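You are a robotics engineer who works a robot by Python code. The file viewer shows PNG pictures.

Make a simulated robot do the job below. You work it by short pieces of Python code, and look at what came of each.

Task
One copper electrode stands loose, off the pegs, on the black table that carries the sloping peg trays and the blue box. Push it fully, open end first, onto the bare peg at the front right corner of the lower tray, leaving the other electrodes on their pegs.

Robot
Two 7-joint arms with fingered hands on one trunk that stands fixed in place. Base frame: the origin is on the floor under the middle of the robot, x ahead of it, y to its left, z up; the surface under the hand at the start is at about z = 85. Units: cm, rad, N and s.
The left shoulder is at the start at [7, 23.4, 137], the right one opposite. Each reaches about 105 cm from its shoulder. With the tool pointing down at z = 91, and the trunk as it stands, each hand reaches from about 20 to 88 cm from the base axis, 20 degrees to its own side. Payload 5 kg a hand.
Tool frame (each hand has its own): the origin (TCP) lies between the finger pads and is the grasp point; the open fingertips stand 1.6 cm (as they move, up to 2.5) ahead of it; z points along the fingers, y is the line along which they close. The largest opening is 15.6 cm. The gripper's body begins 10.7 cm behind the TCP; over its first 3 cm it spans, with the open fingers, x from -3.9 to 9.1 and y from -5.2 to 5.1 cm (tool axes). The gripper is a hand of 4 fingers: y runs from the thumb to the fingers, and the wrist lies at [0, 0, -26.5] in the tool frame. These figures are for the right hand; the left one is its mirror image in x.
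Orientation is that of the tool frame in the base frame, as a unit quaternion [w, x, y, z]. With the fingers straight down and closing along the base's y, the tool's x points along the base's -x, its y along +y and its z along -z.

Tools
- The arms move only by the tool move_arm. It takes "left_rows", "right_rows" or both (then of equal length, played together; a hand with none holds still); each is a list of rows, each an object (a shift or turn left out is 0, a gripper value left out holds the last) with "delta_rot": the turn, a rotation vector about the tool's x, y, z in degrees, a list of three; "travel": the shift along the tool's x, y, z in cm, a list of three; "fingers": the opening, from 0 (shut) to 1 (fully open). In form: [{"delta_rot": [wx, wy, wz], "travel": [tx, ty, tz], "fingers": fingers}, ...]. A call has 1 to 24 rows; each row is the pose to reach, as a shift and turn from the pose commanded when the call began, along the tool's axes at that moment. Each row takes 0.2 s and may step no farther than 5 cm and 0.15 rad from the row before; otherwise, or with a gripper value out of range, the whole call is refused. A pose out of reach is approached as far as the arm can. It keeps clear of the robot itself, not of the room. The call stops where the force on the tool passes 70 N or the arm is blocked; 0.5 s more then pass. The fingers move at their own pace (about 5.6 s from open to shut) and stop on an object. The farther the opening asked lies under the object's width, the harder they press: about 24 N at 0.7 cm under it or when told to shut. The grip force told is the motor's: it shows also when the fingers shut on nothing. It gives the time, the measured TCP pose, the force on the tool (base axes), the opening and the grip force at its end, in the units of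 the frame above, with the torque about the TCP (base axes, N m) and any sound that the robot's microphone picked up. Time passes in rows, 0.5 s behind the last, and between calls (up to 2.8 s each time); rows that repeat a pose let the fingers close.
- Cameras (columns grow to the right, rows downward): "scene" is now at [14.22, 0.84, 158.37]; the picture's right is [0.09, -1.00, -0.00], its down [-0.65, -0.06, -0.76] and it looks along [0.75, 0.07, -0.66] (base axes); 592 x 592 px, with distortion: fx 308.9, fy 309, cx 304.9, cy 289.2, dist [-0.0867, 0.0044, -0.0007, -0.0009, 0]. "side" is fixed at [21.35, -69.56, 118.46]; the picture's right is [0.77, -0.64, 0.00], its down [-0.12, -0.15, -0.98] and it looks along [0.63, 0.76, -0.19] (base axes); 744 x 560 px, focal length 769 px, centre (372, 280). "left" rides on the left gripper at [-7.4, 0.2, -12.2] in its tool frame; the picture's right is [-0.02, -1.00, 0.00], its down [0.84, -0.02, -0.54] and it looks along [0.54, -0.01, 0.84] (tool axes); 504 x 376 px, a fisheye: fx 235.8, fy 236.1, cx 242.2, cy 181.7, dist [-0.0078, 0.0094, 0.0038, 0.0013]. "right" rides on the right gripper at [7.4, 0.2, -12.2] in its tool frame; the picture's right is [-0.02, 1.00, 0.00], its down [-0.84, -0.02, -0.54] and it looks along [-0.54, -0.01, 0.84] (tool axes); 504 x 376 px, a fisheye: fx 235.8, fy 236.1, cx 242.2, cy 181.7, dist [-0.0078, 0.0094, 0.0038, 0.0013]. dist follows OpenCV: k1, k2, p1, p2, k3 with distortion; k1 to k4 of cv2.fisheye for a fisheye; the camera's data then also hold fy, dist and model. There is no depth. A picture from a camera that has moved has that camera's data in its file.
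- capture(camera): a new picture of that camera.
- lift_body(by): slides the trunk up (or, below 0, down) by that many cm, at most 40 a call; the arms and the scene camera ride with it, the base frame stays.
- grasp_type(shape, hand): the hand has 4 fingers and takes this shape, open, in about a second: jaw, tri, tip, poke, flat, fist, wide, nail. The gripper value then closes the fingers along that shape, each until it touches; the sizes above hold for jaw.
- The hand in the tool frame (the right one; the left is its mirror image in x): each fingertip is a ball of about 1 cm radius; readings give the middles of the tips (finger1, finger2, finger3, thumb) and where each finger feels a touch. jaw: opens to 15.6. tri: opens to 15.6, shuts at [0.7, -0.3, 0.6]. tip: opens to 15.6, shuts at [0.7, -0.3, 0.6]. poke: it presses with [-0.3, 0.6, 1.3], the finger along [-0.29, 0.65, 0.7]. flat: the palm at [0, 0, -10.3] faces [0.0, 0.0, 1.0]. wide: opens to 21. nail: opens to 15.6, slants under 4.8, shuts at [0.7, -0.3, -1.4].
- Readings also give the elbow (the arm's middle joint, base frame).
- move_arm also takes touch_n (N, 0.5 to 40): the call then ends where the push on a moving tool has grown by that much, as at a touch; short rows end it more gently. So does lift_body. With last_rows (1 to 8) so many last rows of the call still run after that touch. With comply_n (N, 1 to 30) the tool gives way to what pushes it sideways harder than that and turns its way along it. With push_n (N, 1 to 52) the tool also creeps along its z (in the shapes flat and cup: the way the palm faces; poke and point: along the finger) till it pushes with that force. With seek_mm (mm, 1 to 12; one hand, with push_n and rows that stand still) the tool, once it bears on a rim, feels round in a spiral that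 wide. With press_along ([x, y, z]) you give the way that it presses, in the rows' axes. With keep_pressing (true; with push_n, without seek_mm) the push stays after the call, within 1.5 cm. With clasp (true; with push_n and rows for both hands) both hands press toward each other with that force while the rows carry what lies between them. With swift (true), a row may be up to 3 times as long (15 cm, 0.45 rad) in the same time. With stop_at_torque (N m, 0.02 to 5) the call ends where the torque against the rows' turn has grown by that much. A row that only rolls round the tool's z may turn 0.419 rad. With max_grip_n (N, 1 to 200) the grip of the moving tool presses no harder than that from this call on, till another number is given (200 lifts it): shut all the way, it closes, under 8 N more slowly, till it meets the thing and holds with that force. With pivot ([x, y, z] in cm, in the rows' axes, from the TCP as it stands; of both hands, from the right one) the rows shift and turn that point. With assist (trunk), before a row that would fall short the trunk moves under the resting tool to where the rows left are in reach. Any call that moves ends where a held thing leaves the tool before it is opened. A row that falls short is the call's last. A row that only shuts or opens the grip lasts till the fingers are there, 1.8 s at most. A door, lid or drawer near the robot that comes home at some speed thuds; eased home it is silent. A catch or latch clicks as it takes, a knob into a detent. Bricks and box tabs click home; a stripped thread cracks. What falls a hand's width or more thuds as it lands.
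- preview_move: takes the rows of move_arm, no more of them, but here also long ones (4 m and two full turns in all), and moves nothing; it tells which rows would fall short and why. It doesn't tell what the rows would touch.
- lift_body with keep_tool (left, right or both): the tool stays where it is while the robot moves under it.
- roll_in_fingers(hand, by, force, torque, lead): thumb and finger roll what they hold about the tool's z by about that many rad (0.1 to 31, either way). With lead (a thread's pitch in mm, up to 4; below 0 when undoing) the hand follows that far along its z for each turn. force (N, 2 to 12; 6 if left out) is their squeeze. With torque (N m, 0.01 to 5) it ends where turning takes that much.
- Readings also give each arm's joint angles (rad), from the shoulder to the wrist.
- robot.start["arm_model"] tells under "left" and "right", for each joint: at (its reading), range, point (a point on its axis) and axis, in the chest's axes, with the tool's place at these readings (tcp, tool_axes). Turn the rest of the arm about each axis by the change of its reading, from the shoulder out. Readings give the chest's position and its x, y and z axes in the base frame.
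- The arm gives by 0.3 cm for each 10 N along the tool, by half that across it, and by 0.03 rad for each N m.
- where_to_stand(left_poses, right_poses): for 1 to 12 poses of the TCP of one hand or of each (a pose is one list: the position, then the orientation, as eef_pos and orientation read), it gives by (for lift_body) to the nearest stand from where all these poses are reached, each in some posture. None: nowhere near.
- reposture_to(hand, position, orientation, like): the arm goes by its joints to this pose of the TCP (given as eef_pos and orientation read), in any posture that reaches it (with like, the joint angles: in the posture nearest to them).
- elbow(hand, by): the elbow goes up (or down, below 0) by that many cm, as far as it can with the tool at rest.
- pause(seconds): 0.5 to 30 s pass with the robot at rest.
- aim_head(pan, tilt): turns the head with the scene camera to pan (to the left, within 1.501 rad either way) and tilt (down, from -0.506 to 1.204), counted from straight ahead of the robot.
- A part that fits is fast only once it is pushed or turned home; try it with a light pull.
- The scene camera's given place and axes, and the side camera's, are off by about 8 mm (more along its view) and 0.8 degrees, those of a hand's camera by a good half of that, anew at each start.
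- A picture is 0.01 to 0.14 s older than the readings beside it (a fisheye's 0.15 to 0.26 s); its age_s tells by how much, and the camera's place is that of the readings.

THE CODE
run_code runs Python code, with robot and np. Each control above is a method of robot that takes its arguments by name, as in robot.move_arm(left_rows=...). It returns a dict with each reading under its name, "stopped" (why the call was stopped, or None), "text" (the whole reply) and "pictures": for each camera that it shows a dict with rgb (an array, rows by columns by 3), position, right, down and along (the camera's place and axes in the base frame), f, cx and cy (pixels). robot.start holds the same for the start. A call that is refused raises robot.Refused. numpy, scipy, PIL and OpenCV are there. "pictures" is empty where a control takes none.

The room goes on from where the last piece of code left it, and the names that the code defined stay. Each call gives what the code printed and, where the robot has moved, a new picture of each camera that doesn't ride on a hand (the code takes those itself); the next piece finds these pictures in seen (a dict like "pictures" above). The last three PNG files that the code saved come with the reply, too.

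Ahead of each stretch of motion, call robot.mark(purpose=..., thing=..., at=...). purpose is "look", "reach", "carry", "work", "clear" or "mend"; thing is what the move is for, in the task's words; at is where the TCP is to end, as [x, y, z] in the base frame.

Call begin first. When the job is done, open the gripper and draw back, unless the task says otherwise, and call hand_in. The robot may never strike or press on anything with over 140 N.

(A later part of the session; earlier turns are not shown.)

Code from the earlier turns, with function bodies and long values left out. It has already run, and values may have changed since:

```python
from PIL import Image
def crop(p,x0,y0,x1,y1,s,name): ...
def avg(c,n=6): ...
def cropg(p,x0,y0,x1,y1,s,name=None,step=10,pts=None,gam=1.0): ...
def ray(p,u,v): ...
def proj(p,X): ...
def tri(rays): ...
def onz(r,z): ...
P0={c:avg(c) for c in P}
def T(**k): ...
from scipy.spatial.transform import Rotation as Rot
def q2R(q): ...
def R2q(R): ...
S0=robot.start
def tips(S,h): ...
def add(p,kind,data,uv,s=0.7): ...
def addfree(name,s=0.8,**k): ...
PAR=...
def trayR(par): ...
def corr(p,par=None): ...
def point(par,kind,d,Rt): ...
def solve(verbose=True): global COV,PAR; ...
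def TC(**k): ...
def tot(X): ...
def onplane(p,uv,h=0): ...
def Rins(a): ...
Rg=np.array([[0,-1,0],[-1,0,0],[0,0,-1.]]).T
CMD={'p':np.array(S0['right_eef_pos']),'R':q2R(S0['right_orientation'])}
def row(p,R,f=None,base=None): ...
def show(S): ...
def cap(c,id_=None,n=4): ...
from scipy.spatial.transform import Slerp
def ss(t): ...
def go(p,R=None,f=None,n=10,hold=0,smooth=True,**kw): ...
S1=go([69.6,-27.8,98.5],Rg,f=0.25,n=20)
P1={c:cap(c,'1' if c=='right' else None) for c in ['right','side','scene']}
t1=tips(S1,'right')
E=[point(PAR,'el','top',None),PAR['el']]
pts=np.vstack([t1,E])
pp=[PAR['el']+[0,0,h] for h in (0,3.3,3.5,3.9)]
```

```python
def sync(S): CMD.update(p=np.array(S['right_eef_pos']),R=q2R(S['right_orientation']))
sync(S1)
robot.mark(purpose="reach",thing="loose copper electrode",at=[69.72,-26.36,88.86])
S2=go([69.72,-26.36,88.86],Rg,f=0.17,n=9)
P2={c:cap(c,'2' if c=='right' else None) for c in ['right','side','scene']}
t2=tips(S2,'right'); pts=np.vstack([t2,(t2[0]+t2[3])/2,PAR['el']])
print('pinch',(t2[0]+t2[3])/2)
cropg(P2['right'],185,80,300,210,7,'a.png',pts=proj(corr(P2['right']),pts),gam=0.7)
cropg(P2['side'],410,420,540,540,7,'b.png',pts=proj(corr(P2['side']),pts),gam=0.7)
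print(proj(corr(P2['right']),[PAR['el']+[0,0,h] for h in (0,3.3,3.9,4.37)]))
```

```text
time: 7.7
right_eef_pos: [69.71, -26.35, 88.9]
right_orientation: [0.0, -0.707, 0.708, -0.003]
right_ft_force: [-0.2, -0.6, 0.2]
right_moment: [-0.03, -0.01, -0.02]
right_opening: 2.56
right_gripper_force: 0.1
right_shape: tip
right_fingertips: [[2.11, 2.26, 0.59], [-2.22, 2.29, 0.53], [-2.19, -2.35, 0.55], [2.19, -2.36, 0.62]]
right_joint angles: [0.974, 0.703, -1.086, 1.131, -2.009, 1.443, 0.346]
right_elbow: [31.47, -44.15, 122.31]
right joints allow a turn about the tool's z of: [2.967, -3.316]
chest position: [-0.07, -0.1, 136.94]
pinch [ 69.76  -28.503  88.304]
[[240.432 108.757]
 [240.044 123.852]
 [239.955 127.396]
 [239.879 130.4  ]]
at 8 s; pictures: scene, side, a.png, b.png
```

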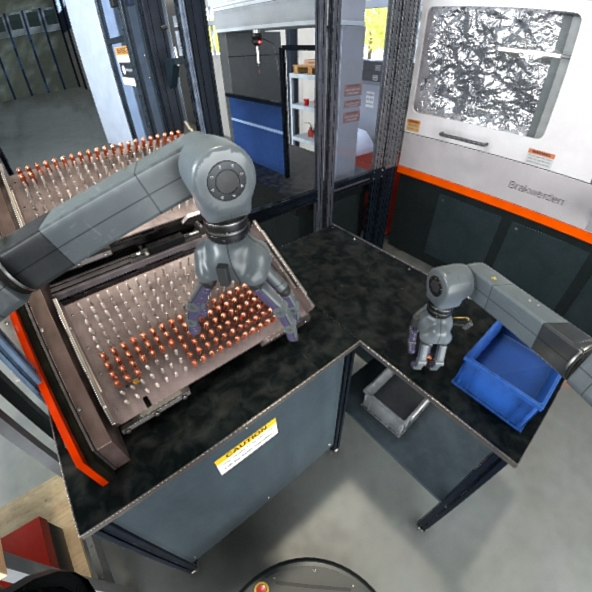

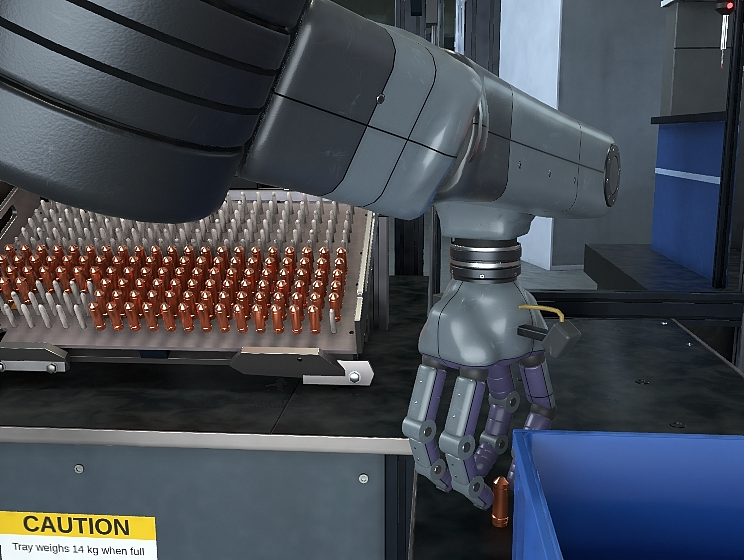

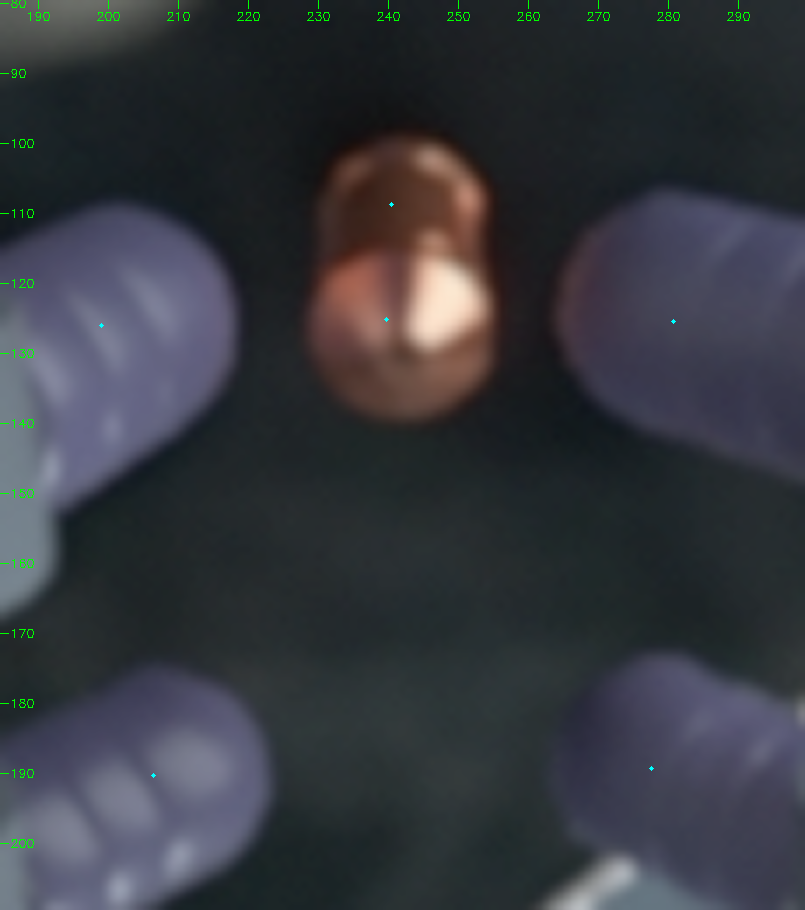

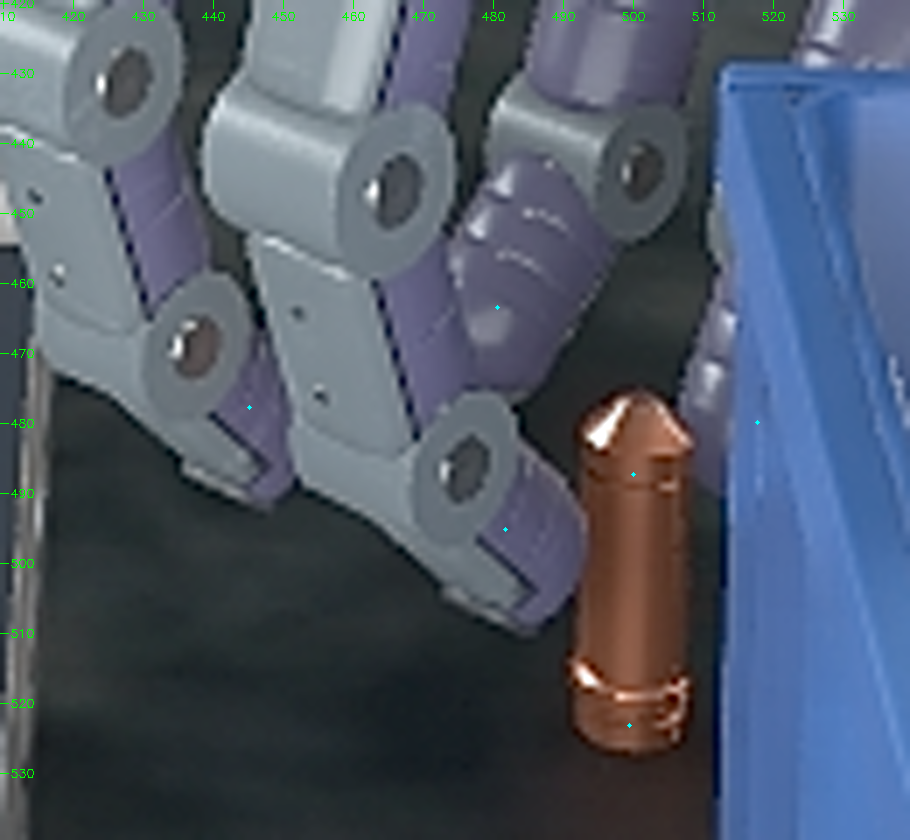

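```python
S3=go(CMD['p']+[-0.03,-0.07,0],Rg,f=0.0,n=1,hold=6,max_grip_n=15)
P3={c:cap(c,'3' if c=='right' else None) for c in ['right','side']}
t3=tips(S3,'right'); pts=np.vstack([t3,(t3[0]+t3[3])/2,PAR['el']])
print('pinch',(t3[0]+t3[3])/2)
cropg(P3['right'],185,80,300,210,7,'a.png',pts=proj(corr(P3['right']),pts),gam=0.7)
cropg(P3['side'],410,420,540,540,7,'b.png',pts=proj(corr(P3['side']),pts),gam=0.7)
```

```text
time: 10.5
right_eef_pos: [69.73, -26.35, 88.93]
right_orientation: [0.0, -0.707, 0.708, -0.002]
right_ft_force: [1.0, -0.4, 0.4]
right_mean force: [-0.15, 0.18, 0.03]
right_moment: [-0.01, -0.04, -0.02]
right_opening: 0.58
right_gripper_force: 14.6
right_shape: tip
right_fingertips: [[2.22, 1.39, 0.68], [-2.25, 0.66, 0.5], [-2.26, -0.74, 0.59], [2.14, -1.36, 0.61]]
right_touch: [[2.25, 0.65, 0.58], -, -, [2.22, -0.64, 0.59]]
right_joint angles: [0.974, 0.703, -1.086, 1.131, -2.007, 1.443, 0.346]
right_elbow: [31.47, -44.15, 122.31]
right joints allow a turn about the tool's z of: [2.967, -3.316]
chest position: [-0.06, -0.1, 136.94]
pinch [ 69.714 -28.532  88.291]
at 11 s; pictures: scene, side, a.png, b.png
```

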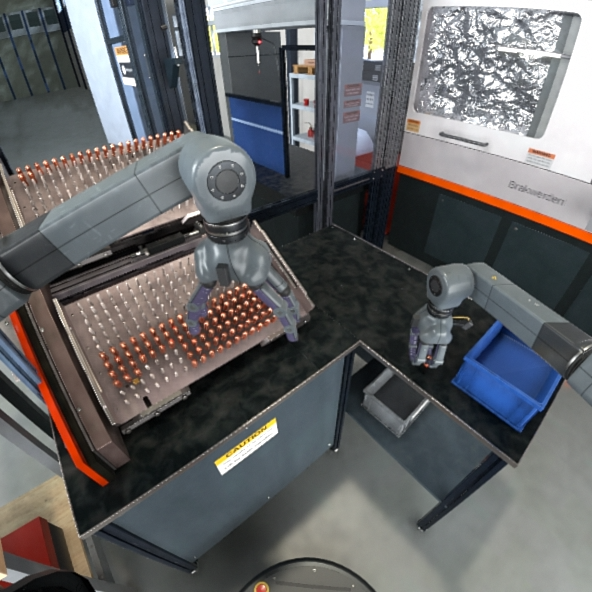

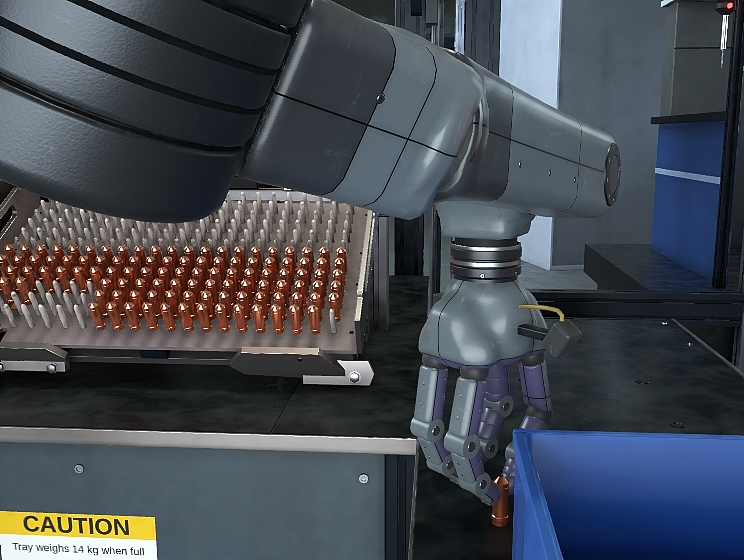

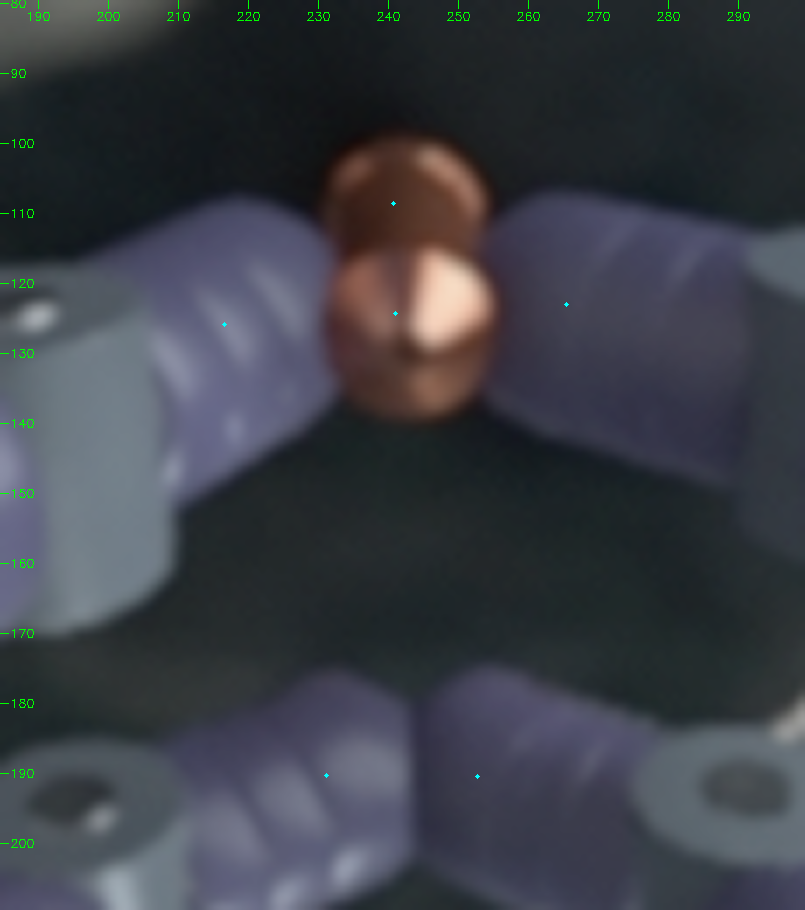

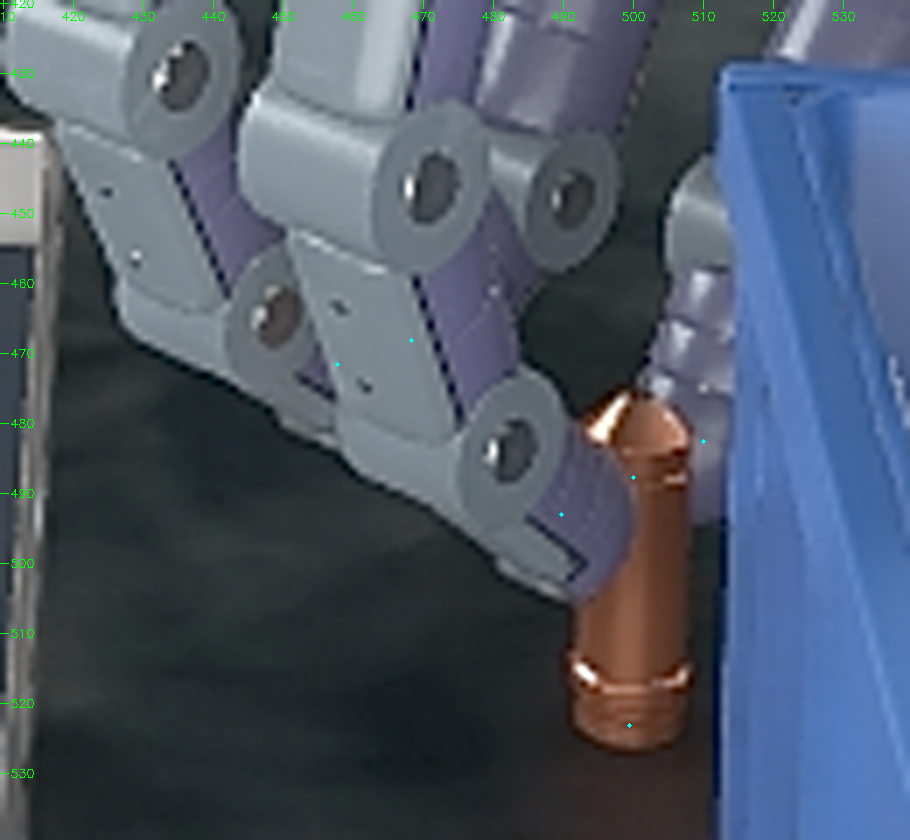

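```python
from scipy.interpolate import BPoly
sync(S3)
HB=q2R(S3['right_orientation']).T@(PAR['el']+[-0.06,0,0]-np.array(S3['right_eef_pos'])); print('held bottom in tool',HB)
A=38
Ri=Rins(A); n_=trayR(PAR)[:,2]
pe=PAR['O']+7.5*n_-Ri@HB
p0=CMD['p'].copy()
ctrl=np.array([p0,p0+[0,0,14],p0+[1,8,16],pe+[-1.5,-8,2.5],pe+2.5*n_,pe])
bz=BPoly(ctrl[:,None,:],[0,1]); sl=Slerp([0,1],Rot.from_matrix([CMD['R'],Ri]))
rows=[];prev=p0
for i in range(1,25):
    t=ss(i/24); p=bz(t); R=sl(ss(np.clip((i-4)/19,0,1))).as_matrix(); rows.append(row(p,R))
    print(p,round(np.linalg.norm(p-prev),2),tot(p+R@HB)); prev=p
pv=robot.preview_move(right_rows=rows); print(pv['text'])
if 'every row is in reach' in pv['text']:
    robot.mark(purpose="carry",thing="copper electrode to the bare peg",at=[float(x) for x in pe])
    S4=robot.move_arm(right_rows=rows); show(S4); sync(S4)
    P4={c:cap(c,'4' if c=='right' else None) for c in ['right','side','scene']}
    Rt=trayR(PAR)
    pts=[point(PAR,'apex',(i,j),Rt) for i in range(4) for j in range(6) if (i,j)!=(0,0)]+[point(PAR,'peg',(0,0),Rt),PAR['O'],CMD['p']+CMD['R']@HB]
    cropg(P4['right'],0,0,504,376,2,'a.png',step=50)
    cropg(P4['right'],140,30,310,190,7,'b.png',pts=proj(corr(P4['right']),pts))
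    cropg(P4['side'],280,235,380,350,9,'c.png',pts=proj(corr(P4['side']),pts))
```

```text
held bottom in tool [2.202 0.055 3.977]
[ 69.73  -26.348  89.281] 0.35 [ 19.575 -36.011  12.415]
[ 69.734 -26.319  90.262] 0.98 [ 19.557 -35.508  13.256]
[ 69.75  -26.201  91.723] 1.47 [ 19.486 -34.705  14.482]
[ 69.792 -25.904  93.493] 1.79 [ 19.307 -33.624  15.903]
[ 69.877 -25.326  95.395] 1.99 [ 18.991 -32.252  17.311]
[ 70.026 -24.367  97.27 ] 2.11 [ 18.504 -30.567  18.511]
[ 70.256 -22.946  98.993] 2.25 [ 17.789 -28.572  19.363]
[ 70.579 -21.019 100.477] 2.45 [ 16.811 -26.274  19.777]
[ 70.997 -18.594 101.675] 2.74 [ 15.561 -23.7    19.718]
[ 71.5   -15.732 102.575] 3.04 [ 14.059 -20.901  19.205]
[ 72.067 -12.549 103.193] 3.29 [ 12.356 -17.957  18.307]
[ 72.67   -9.199 103.565] 3.42 [ 10.529 -14.973  17.122]
[ 73.274  -5.857 103.734] 3.4 [  8.667 -12.066  15.769]
[ 73.847  -2.696 103.744] 3.21 [ 6.863 -9.355 14.362]
[ 74.363   0.138 103.636] 2.88 [ 5.201 -6.94  13.   ]
[ 74.807   2.539 103.443] 2.45 [ 3.749 -4.894 11.758]
[ 75.172   4.458 103.192] 1.97 [ 2.547 -3.251 10.68 ]
[ 75.465   5.895 102.904] 1.49 [ 1.61  -2.009  9.78 ]
[ 75.694   6.898 102.599] 1.07 [ 0.926 -1.13   9.054]
[ 75.872   7.542 102.296] 0.73 [ 0.465 -0.557  8.485]
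[ 76.009   7.919 102.018] 0.49 [ 0.186 -0.219  8.055]
[ 76.11    8.115 101.79 ] 0.32 [ 0.045 -0.052  7.749]
[ 76.173   8.202 101.638] 0.19 [ 0.001 -0.001  7.563]
[ 76.195   8.225 101.583] 0.06 [ 0.  -0.   7.5]
every row is in reach
right fingertips at the last pose, as now bent (base frame): [[78.4, 6.7, 101.3], [74.2, 8.1, 100.3], [74.3, 9.4, 100.9], [78.5, 9.2, 102.3]]
time: 12.5
right_eef_pos: [70.62, -20.73, 100.6]
right_orientation: [-0.025, 0.762, -0.647, 0.025]
right_ft_force: [0.2, 0.5, 0.9]
right_moment: [-0.05, 0.01, 0.05]
right_opening: 0.0
right_gripper_force: 4.3
right_shape: tip
right_fingertips: [[2.2, 0.97, 0.67], [-2.23, 0.76, 0.54], [-2.22, -0.86, 0.59], [2.18, -1.04, 0.57]]
right_joint angles: [1.098, 0.712, -1.068, 1.302, -1.986, 1.578, 0.321]
right_elbow: [33.08, -44.13, 125.48]
right joints allow a turn about the tool's z of: [2.793, -3.316]
chest position: [0.03, 0.12, 136.92]
stopped in row 9 (right hand): the held thing left the tool; the commanded pose is now the measured one
at 12 s; pictures: scene, side, a.png, b.png, c.png
```

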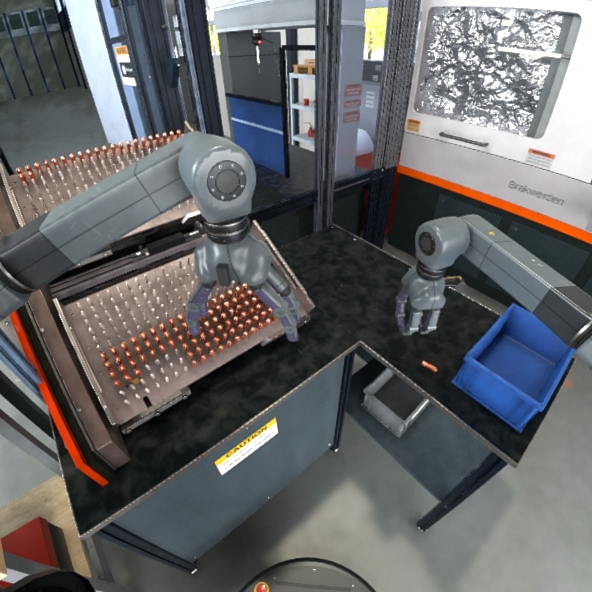

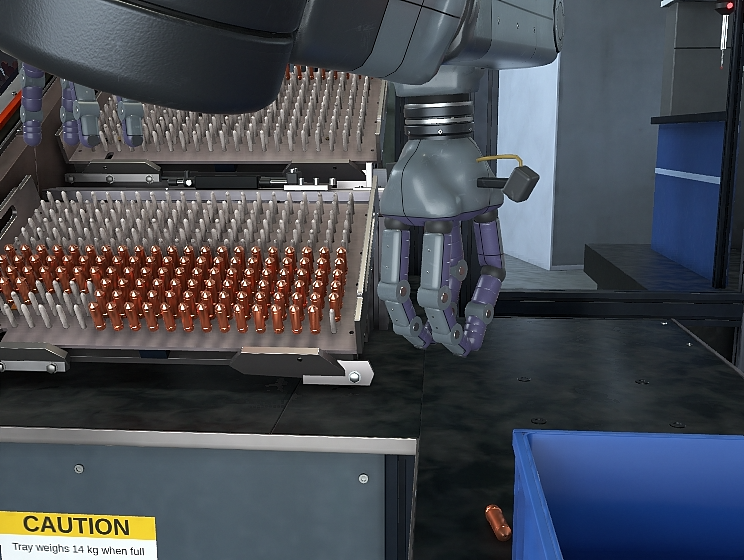

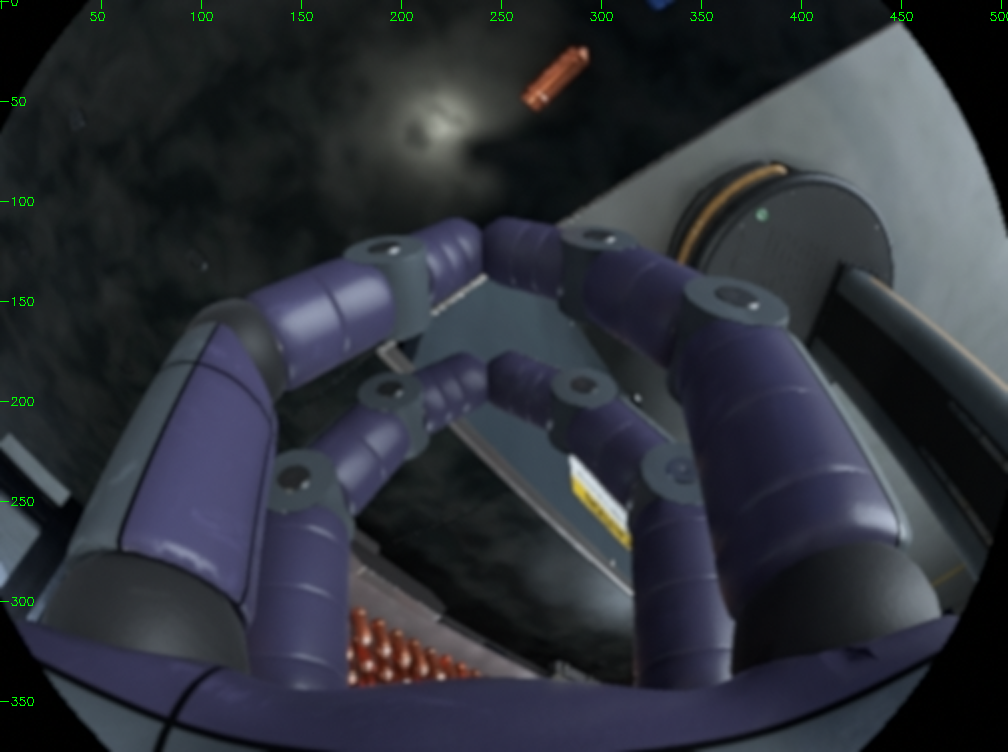

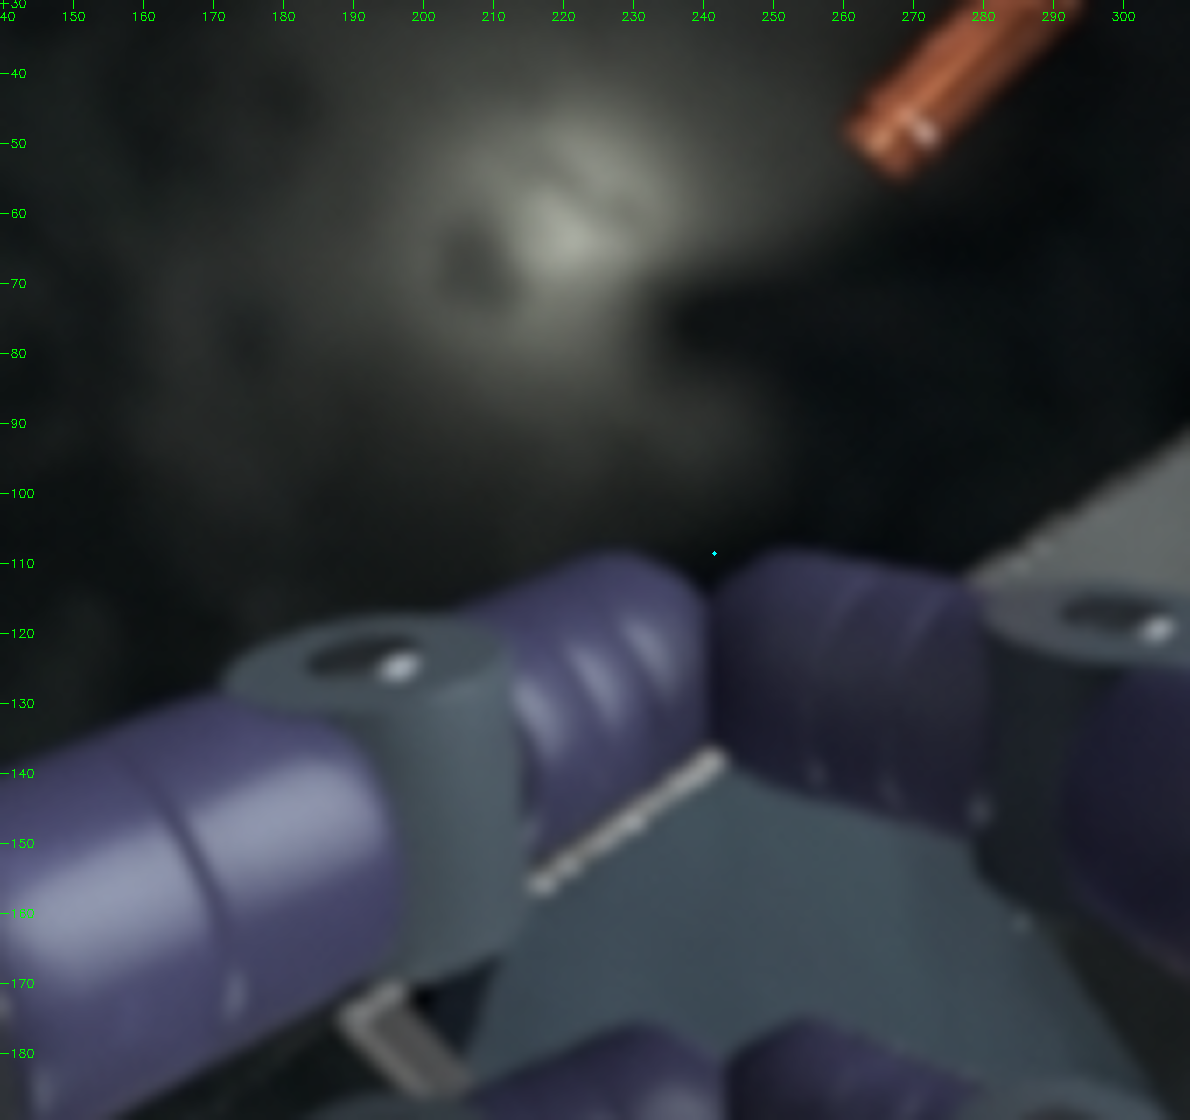

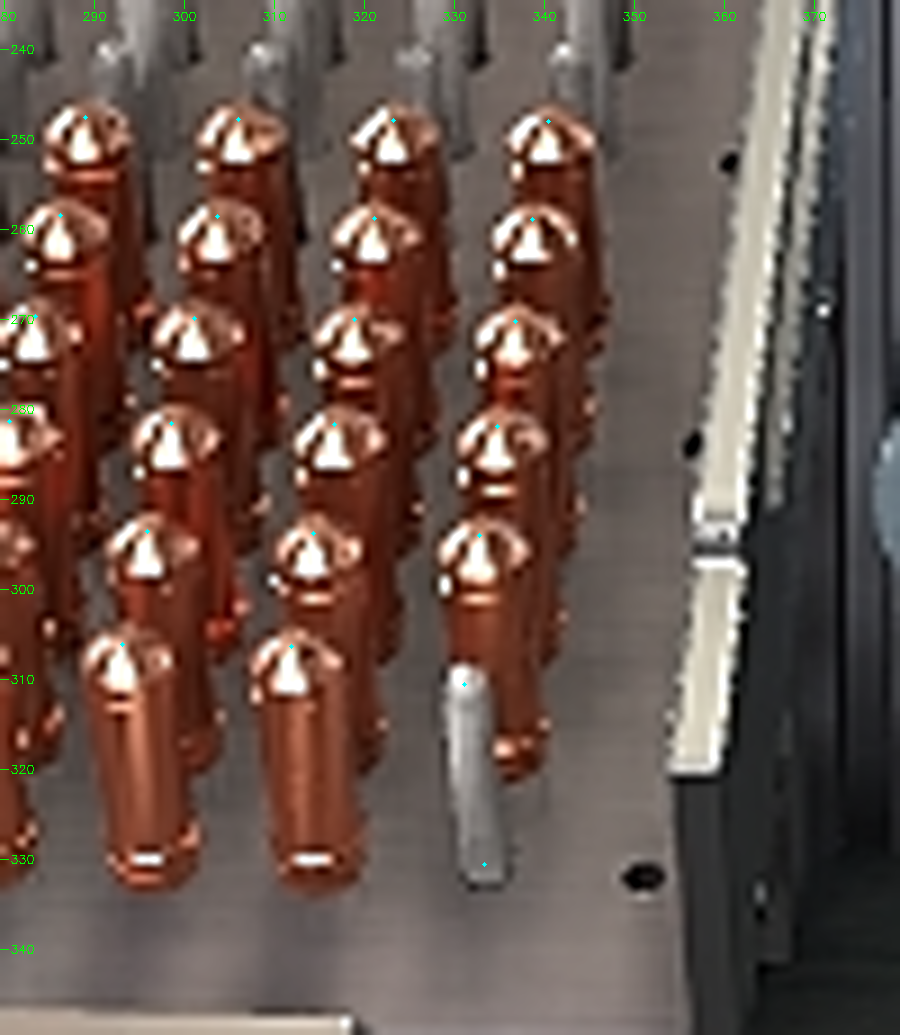

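```python
r=robot.capture(camera='right'); print(r['text'])
P5={c:cap(c,'5' if c=='right' else None) for c in ['right','side','scene','left']}
a=cropg(P5['side'],470,490,530,555,8,gam=.7); b=cropg(P5['scene'],400,335,460,400,8,gam=.7); c=cropg(P5['right'],248,5,308,70,8,gam=.7); d=cropg(P5['left'],415,5,475,70,8,gam=.7)
Image.fromarray(np.vstack([np.hstack([a,b]),np.hstack([c,d])])).save('a.png')
Image.fromarray(np.hstack([cropg(p['right'],200,90,285,210,5,gam=.7) for p in (P2,P3,P5)])).save('b.png')
print(S4['text']); print([k for k in S4])
```

```text
taken
time: 12.5
left_eef_pos: [51.24, 15.41, 119.0]
left_orientation: [0.0, 0.0, 1.0, 0.0]
left_ft_force: [0.1, 0.8, -0.7]
left_moment: [0.01, 0.02, 0.02]
left_opening: 15.61
left_gripper_force: 0.0
left_shape: jaw
left_fingertips: [[-2.21, 8.72, 0.57], [2.13, 8.85, 0.58], [2.22, -8.8, 0.55], [-2.21, -8.84, 0.6]]
left_joint angles: [1.367, 0.942, -1.143, 1.904, -1.6, 1.857, -0.637]
left_elbow: [29.88, 50.08, 133.78]
right_eef_pos: [70.62, -20.73, 100.6]
right_orientation: [-0.025, 0.762, -0.647, 0.025]
right_ft_force: [0.2, 0.5, 0.9]
right_moment: [-0.05, 0.01, 0.05]
right_opening: 0.0
right_gripper_force: 4.3
right_shape: tip
right_fingertips: [[2.2, 0.97, 0.67], [-2.23, 0.76, 0.54], [-2.22, -0.86, 0.59], [2.18, -1.04, 0.57]]
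right_joint angles: [1.098, 0.712, -1.068, 1.302, -1.986, 1.578, 0.321]
right_elbow: [33.08, -44.13, 125.48]
right joints allow a turn about the tool's z of: [2.793, -3.316]
trunk travel left (down, up): [-75.5, 18.5]
chest position: [0.03, 0.12, 136.92]
chest axes: [[1.0, -0.0001, -0.0002], [0.0001, 1.0, -0.0007], [0.0002, 0.0007, 1.0]]
head pan, tilt: [0.091, 0.714]
stopped in row 9 (right hand): the held thing left the tool; the commanded pose is now the measured one
['stopped', 'text', 'time', 'left_eef_pos', 'left_orientation', 'left_ft_force', 'left_moment', 'left_opening', 'left_gripper_force', 'left_shape', 'left_fingertips', 'left_joint angles', 'left_elbow', 'right_eef_pos', 'right_orientation', 'right_ft_force', 'right_moment', 'right_opening', 'right_gripper_force', 'right_shape', 'right_fingertips', 'right_joint angles', 'right_elbow', "right joints allow a turn about the tool's z of", 'trunk travel left (down, up)', 'chest position', 'chest axes', 'head pan, tilt', 'stopped in row 9 (right hand)', 'pictures']
at 12 s; pictures: a.png, b.png
```

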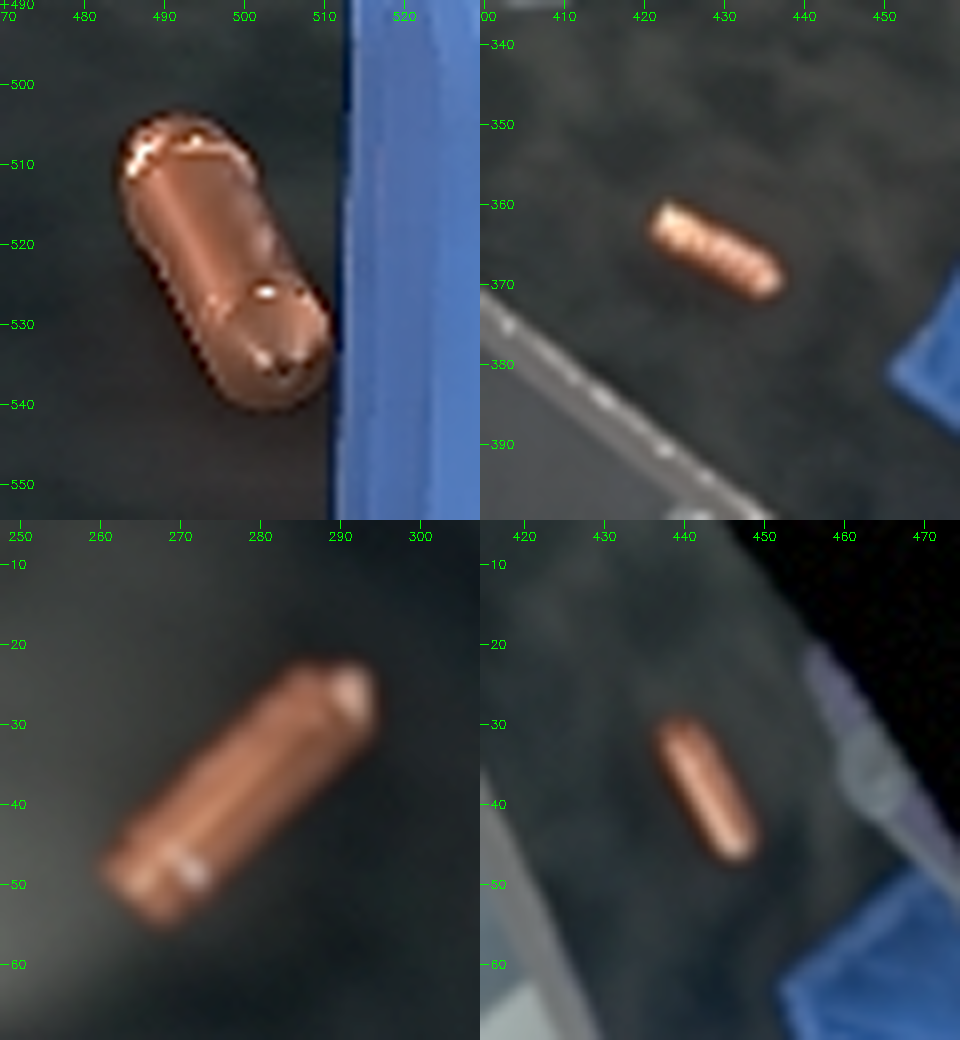

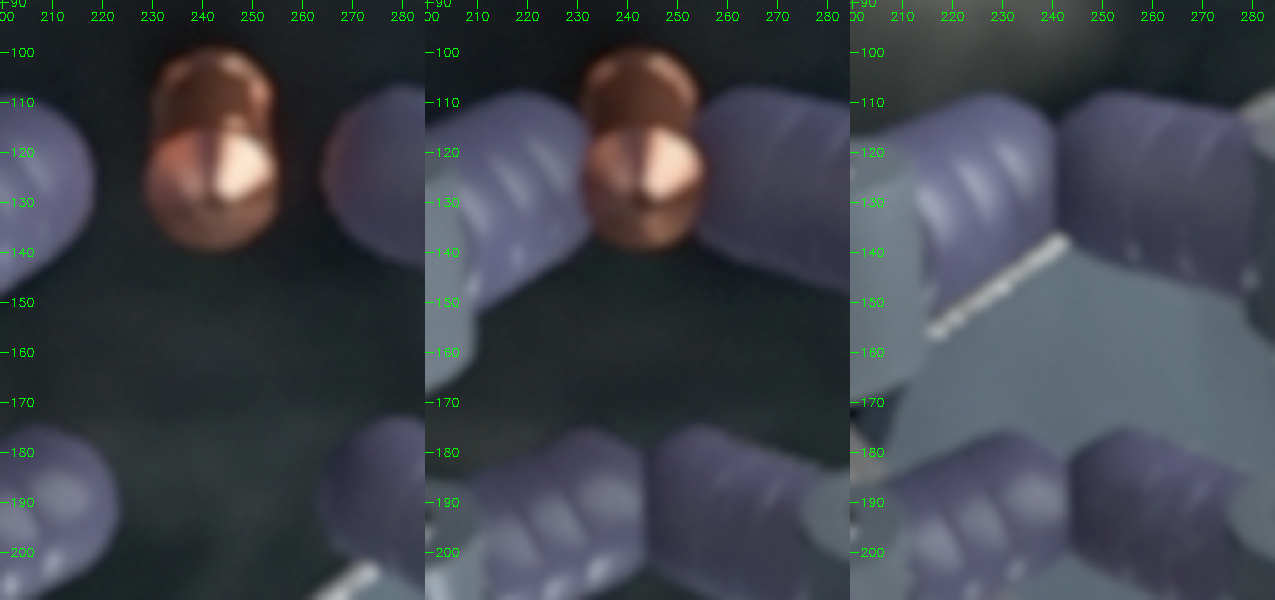

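```python
def camA(p): return np.stack([p['right'],p['down'],p['along']],1)
Ct=np.mean([q2R(S['right_orientation']).T@(P['right']['position']-S['right_eef_pos']) for S,P in((S0,P0),(S1,P1),(S2,P2),(S3,P3))],0)
CR=Rot.from_matrix([q2R(S['right_orientation']).T@camA(P['right']) for S,P in((S0,P0),(S1,P1),(S2,P2),(S3,P3))]).mean().as_matrix()
def toolpose(p):
    R=Rot.from_matrix(camA(p)@CR.T).as_matrix(); return p['position']-R@Ct,R
for S,P in ((S0,P0),(S1,P1),(S2,P2),(S3,P3),(S4,P4),(S4,P5)):
    p,R=toolpose(P['right']); print(p,np.array(R2q(R)),S['right_eef_pos'],S['right_orientation'],S['time'])
def TP(P,**k): return tri([ray(corr(P[c]),*uv) for c,uv in k.items()])
tipX=TP(P5,side=(503.5,535),scene=(437,370.5),right=(293.2,23.6),left=(447.5,46.8))
baseX=TP(P5,side=(491.7,511.5),scene=(421.5,361.3),right=(264,51.8),left=(438.3,30))
print(tipX,baseX); e=baseX[0]-tipX[0]; print(np.linalg.norm(e),np.degrees(np.arctan2(e[1],e[0])))
print({k:PAR[k] for k in PAR if k.startswith('f_')})
print(TP(P1,right=(340,51),side=(513,430),scene=(463,357.5)))
```

```text
[ 61.347 -37.12  113.983] [ 0. -0.  1.  0.] [61.39, -37.16, 113.95] [0.0, -0.001, 1.0, -0.001] 0.0
[ 69.633 -27.91   98.487] [-0.001  0.707 -0.707 -0.001] [69.54, -27.97, 98.48] [0.0, 0.707, -0.707, -0.002] 5.4
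[ 69.681 -26.361  88.879] [-0.    -0.707  0.707 -0.003] [69.71, -26.35, 88.9] [0.0, -0.707, 0.708, -0.003] 7.7
[ 69.706 -26.356  88.912] [ 0.    -0.707  0.708 -0.003] [69.73, -26.35, 88.93] [0.0, -0.707, 0.708, -0.002] 10.5
[ 70.582 -20.734 100.527] [-0.025  0.763 -0.646  0.026] [70.62, -20.73, 100.6] [-0.025, 0.762, -0.647, 0.025] 12.5
[ 70.582 -20.734 100.527] [-0.025  0.763 -0.646  0.026] [70.62, -20.73, 100.6] [-0.025, 0.762, -0.647, 0.025] 12.5
(array([ 67.316, -30.943,  85.759]), [0.1, 0.19, 0.37, 0.3]) (array([ 70.128, -27.156,  85.629]), [0.25, 0.29, 0.3, 0.17])
4.719227968184789 53.4036275960202
{'f_bt': array([ 64.137, -34.246,  96.769]), 'f_bf': array([ 85.475, -55.537,  96.929]), 'f_bn': array([ 49.902, -48.583,  95.903]), 'f_tc': array([77.87 , -9.544, 84.575]), 'f_bolt': array([82.604,  7.82 , 86.682])}
(array([ 63.879, -34.295,  96.739]), [0.21, 0.22, 0.32])
at 12 s; pictures: none, as the robot has not moved
```

```python
def Rlean(az,th):
    e=np.array([np.cos(np.radians(az)),np.sin(np.radians(az)),0]); Z=np.array([0,0,1.]); t=np.radians(th)
    z=-np.cos(t)*Z+np.sin(t)*e; x=np.cos(t)*e+np.sin(t)*Z
    return np.stack([x,np.cross(z,x),z],1)
GP=np.array([-2.22,0,0.58])
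ec=(tipX[0]+baseX[0])/2; az=53.4; e=np.array([np.cos(np.radians(az)),np.sin(np.radians(az)),0])
G=ec-0.3*e; G[2]=84.96+4.0
Ra=Rlean(az,8); pa=G-Ra@GP
sync(S4)
print(robot.preview_move(right_rows=[row(pa,Ra),row(pa-[0,0,3.2],Ra)])['text'])
robot.mark(purpose="mend",thing="fallen copper electrode",at=[float(x) for x in pa-[0,0,3]])
S=robot.grasp_type(shape="jaw",hand="right"); show(S); sync(S)
sl=Slerp([0,1],Rot.from_matrix([CMD['R'],Ra])); rows=[]
for i in range(1,25):
    t=i/24; tr_=0.5*t+0.5*ss(t); tp=ss(t); tz=ss(np.clip((t-0.45)/0.55,0,1))
    p=CMD['p']+(pa-CMD['p'])*[tp,tp,tz]
    rows.append(row(p,sl(tr_).as_matrix(),0.18))
S6=robot.move_arm(right_rows=rows); show(S6); sync(S6)
P6={c:cap(c,'6' if c=='right' else None) for c in ['right','side']}
t6=tips(S6,'right'); pts=np.vstack([t6,tipX[0],baseX[0]])
cropg(P6['right'],175,90,310,215,7,'a.png',pts=proj(corr(P6['right']),pts),gam=0.7)
```

```text
every row is in reach
right fingertips at the last pose, as now bent (base frame): [[71.8, -26.5, 86.3], [69.1, -29.9, 85.7], [67.8, -29.0, 85.7], [70.4, -25.4, 86.3]]
time: 13.4
right_eef_pos: [70.67, -21.0, 100.51]
right_orientation: [-0.026, 0.762, -0.647, 0.024]
right_ft_force: [-0.5, 0.0, 0.1]
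right_moment: [0.03, 0.01, -0.02]
right_opening: 14.48
right_gripper_force: 0.1
right_shape: jaw
right_fingertips: [[2.26, 8.21, 0.88], [-2.22, 8.13, 0.88], [-2.22, -8.1, 0.96], [2.25, -8.47, 0.78]]
right_joint angles: [1.098, 0.712, -1.066, 1.3, -1.984, 1.576, 0.321]
right_elbow: [33.08, -44.13, 125.48]
chest position: [0.03, -0.02, 136.86]
time: 18.8
right_eef_pos: [69.88, -27.47, 89.96]
right_orientation: [-0.031, 0.891, 0.449, 0.061]
right_ft_force: [0.8, 0.5, 0.0]
right_moment: [-0.04, 0.01, -0.02]
right_opening: 2.84
right_gripper_force: 0.0
right_shape: jaw
right_fingertips: [[2.25, 2.31, 0.61], [-2.21, 2.29, 0.61], [-2.14, -2.41, 0.68], [2.24, -2.46, 0.59]]
right_joint angles: [1.012, 0.834, -1.199, 1.206, -1.812, 1.276, -2.192]
right_elbow: [29.46, -47.65, 124.28]
right joints allow a turn about the tool's z of: [5.236, -0.698]
chest position: [0.03, -0.02, 136.85]
at 19 s; pictures: scene, side, a.png
```

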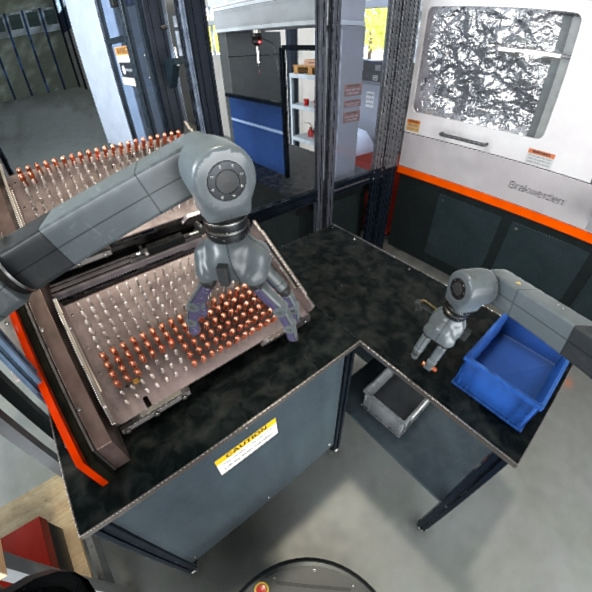

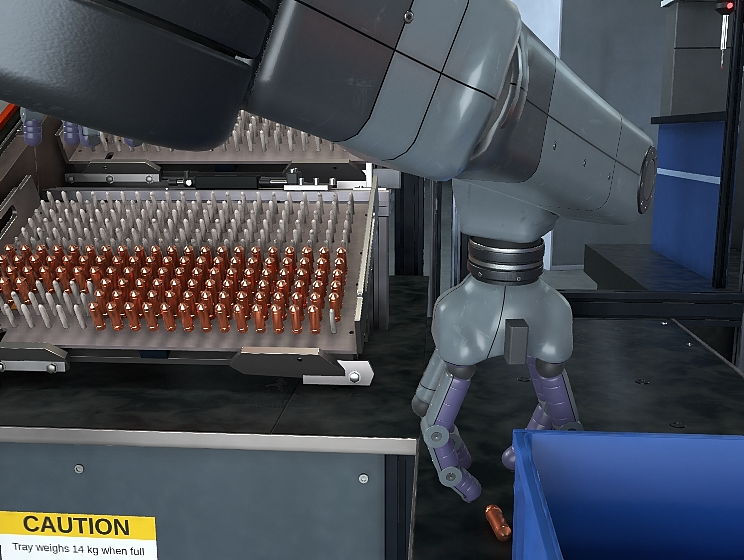

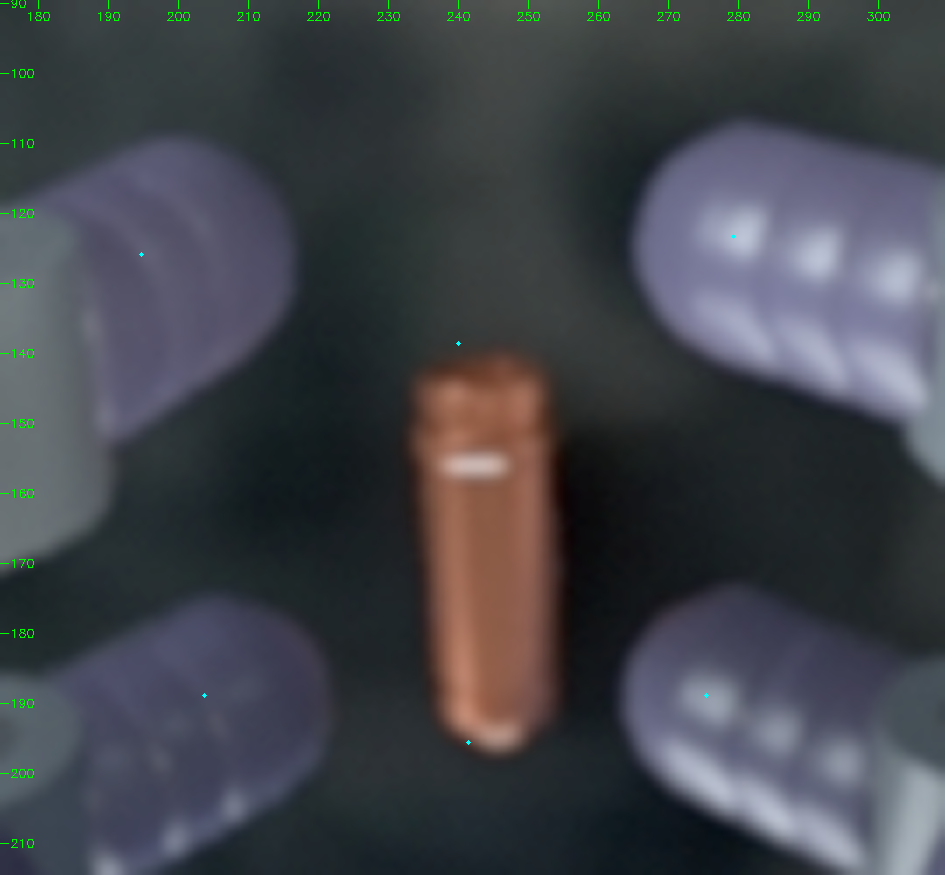

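```python
def toolcam(p):
    q=dict(p); q.pop('id',None); q['position']=Ct.copy(); q['right'],q['down'],q['along']=CR.T; return corr(q)
def state(S,P):
    p,R=toolpose(P['right']); return (p+np.array(S['right_eef_pos']))/2,Rot.from_matrix([R,q2R(S['right_orientation'])]).mean().as_matrix()
def onz_tool(P,S,uv,z):
    p,R=state(S,P); o,d=ray(toolcam(P['right']),*uv); return onz((p+R@o,R@d),z)
print(proj(toolcam(P6['right']),[[2.2,2.38,.6],[-2.2,2.35,.6],[-2.2,-2.35,.6],[2.2,-2.38,.6]]))
b=onz_tool(P6,S6,(243.3,143.3),85.66); t=onz_tool(P6,S6,(245.5,195.5),85.66); print(b,t,np.linalg.norm(b-t))
p,R=state(S6,P6); CMD.update(p=p,R=R)
e=(b-t)/np.linalg.norm(b-t); print(np.degrees(np.arctan2(e[1],e[0])))
G=b-2.55*e; G[2]=84.96+0.6
S7=go(G-Ra@GP,Ra,f=0.16,n=12,touch_n=2.5)
P7={c:cap(c,'7' if c=='right' else None) for c in ['right','side']}
print(tips(S7,'right'))
cropg(P7['right'],175,90,310,235,6,'a.png',gam=0.7)
cropg(P7['side'],420,460,540,560,7,'b.png',pts=proj(corr(P7['side']),tips(S7,'right')),gam=0.7)
```

```text
[[283.299 123.613]
 [278.761 188.081]
 [207.    189.597]
 [199.146 125.581]]
[ 70.027 -27.557  85.66 ] [ 67.465 -31.161  85.66 ] 4.421929761560823
54.5889003123358
time: 21.4
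right_eef_pos: [69.7, -28.03, 87.15]
right_orientation: [-0.03, 0.892, 0.448, 0.061]
right_ft_force: [0.7, -0.1, 1.1]
right_moment: [0.0, 0.0, 0.0]
right_opening: 2.57
right_gripper_force: 0.0
right_shape: jaw
right_fingertips: [[2.22, 2.19, 0.55], [-2.18, 2.19, 0.55], [-2.23, -2.26, 0.62], [2.16, -2.21, 0.58]]
right_joint angles: [0.983, 0.819, -1.208, 1.166, -1.817, 1.232, -2.215]
right_elbow: [29.46, -46.89, 123.44]
right joints allow a turn about the tool's z of: [5.236, -0.698]
chest position: [0.03, -0.01, 136.85]
stopped in row 11 (right hand): the force on the tool changed by as much as was asked; the commanded pose now lies on the row's line, as far along as the tool got
[[ 72.815 -27.514  86.909]
 [ 70.212 -31.011  86.312]
 [ 66.619 -28.386  86.231]
 [ 69.253 -24.931  86.866]]
at 21 s; pictures: scene, side, a.png, b.png
```

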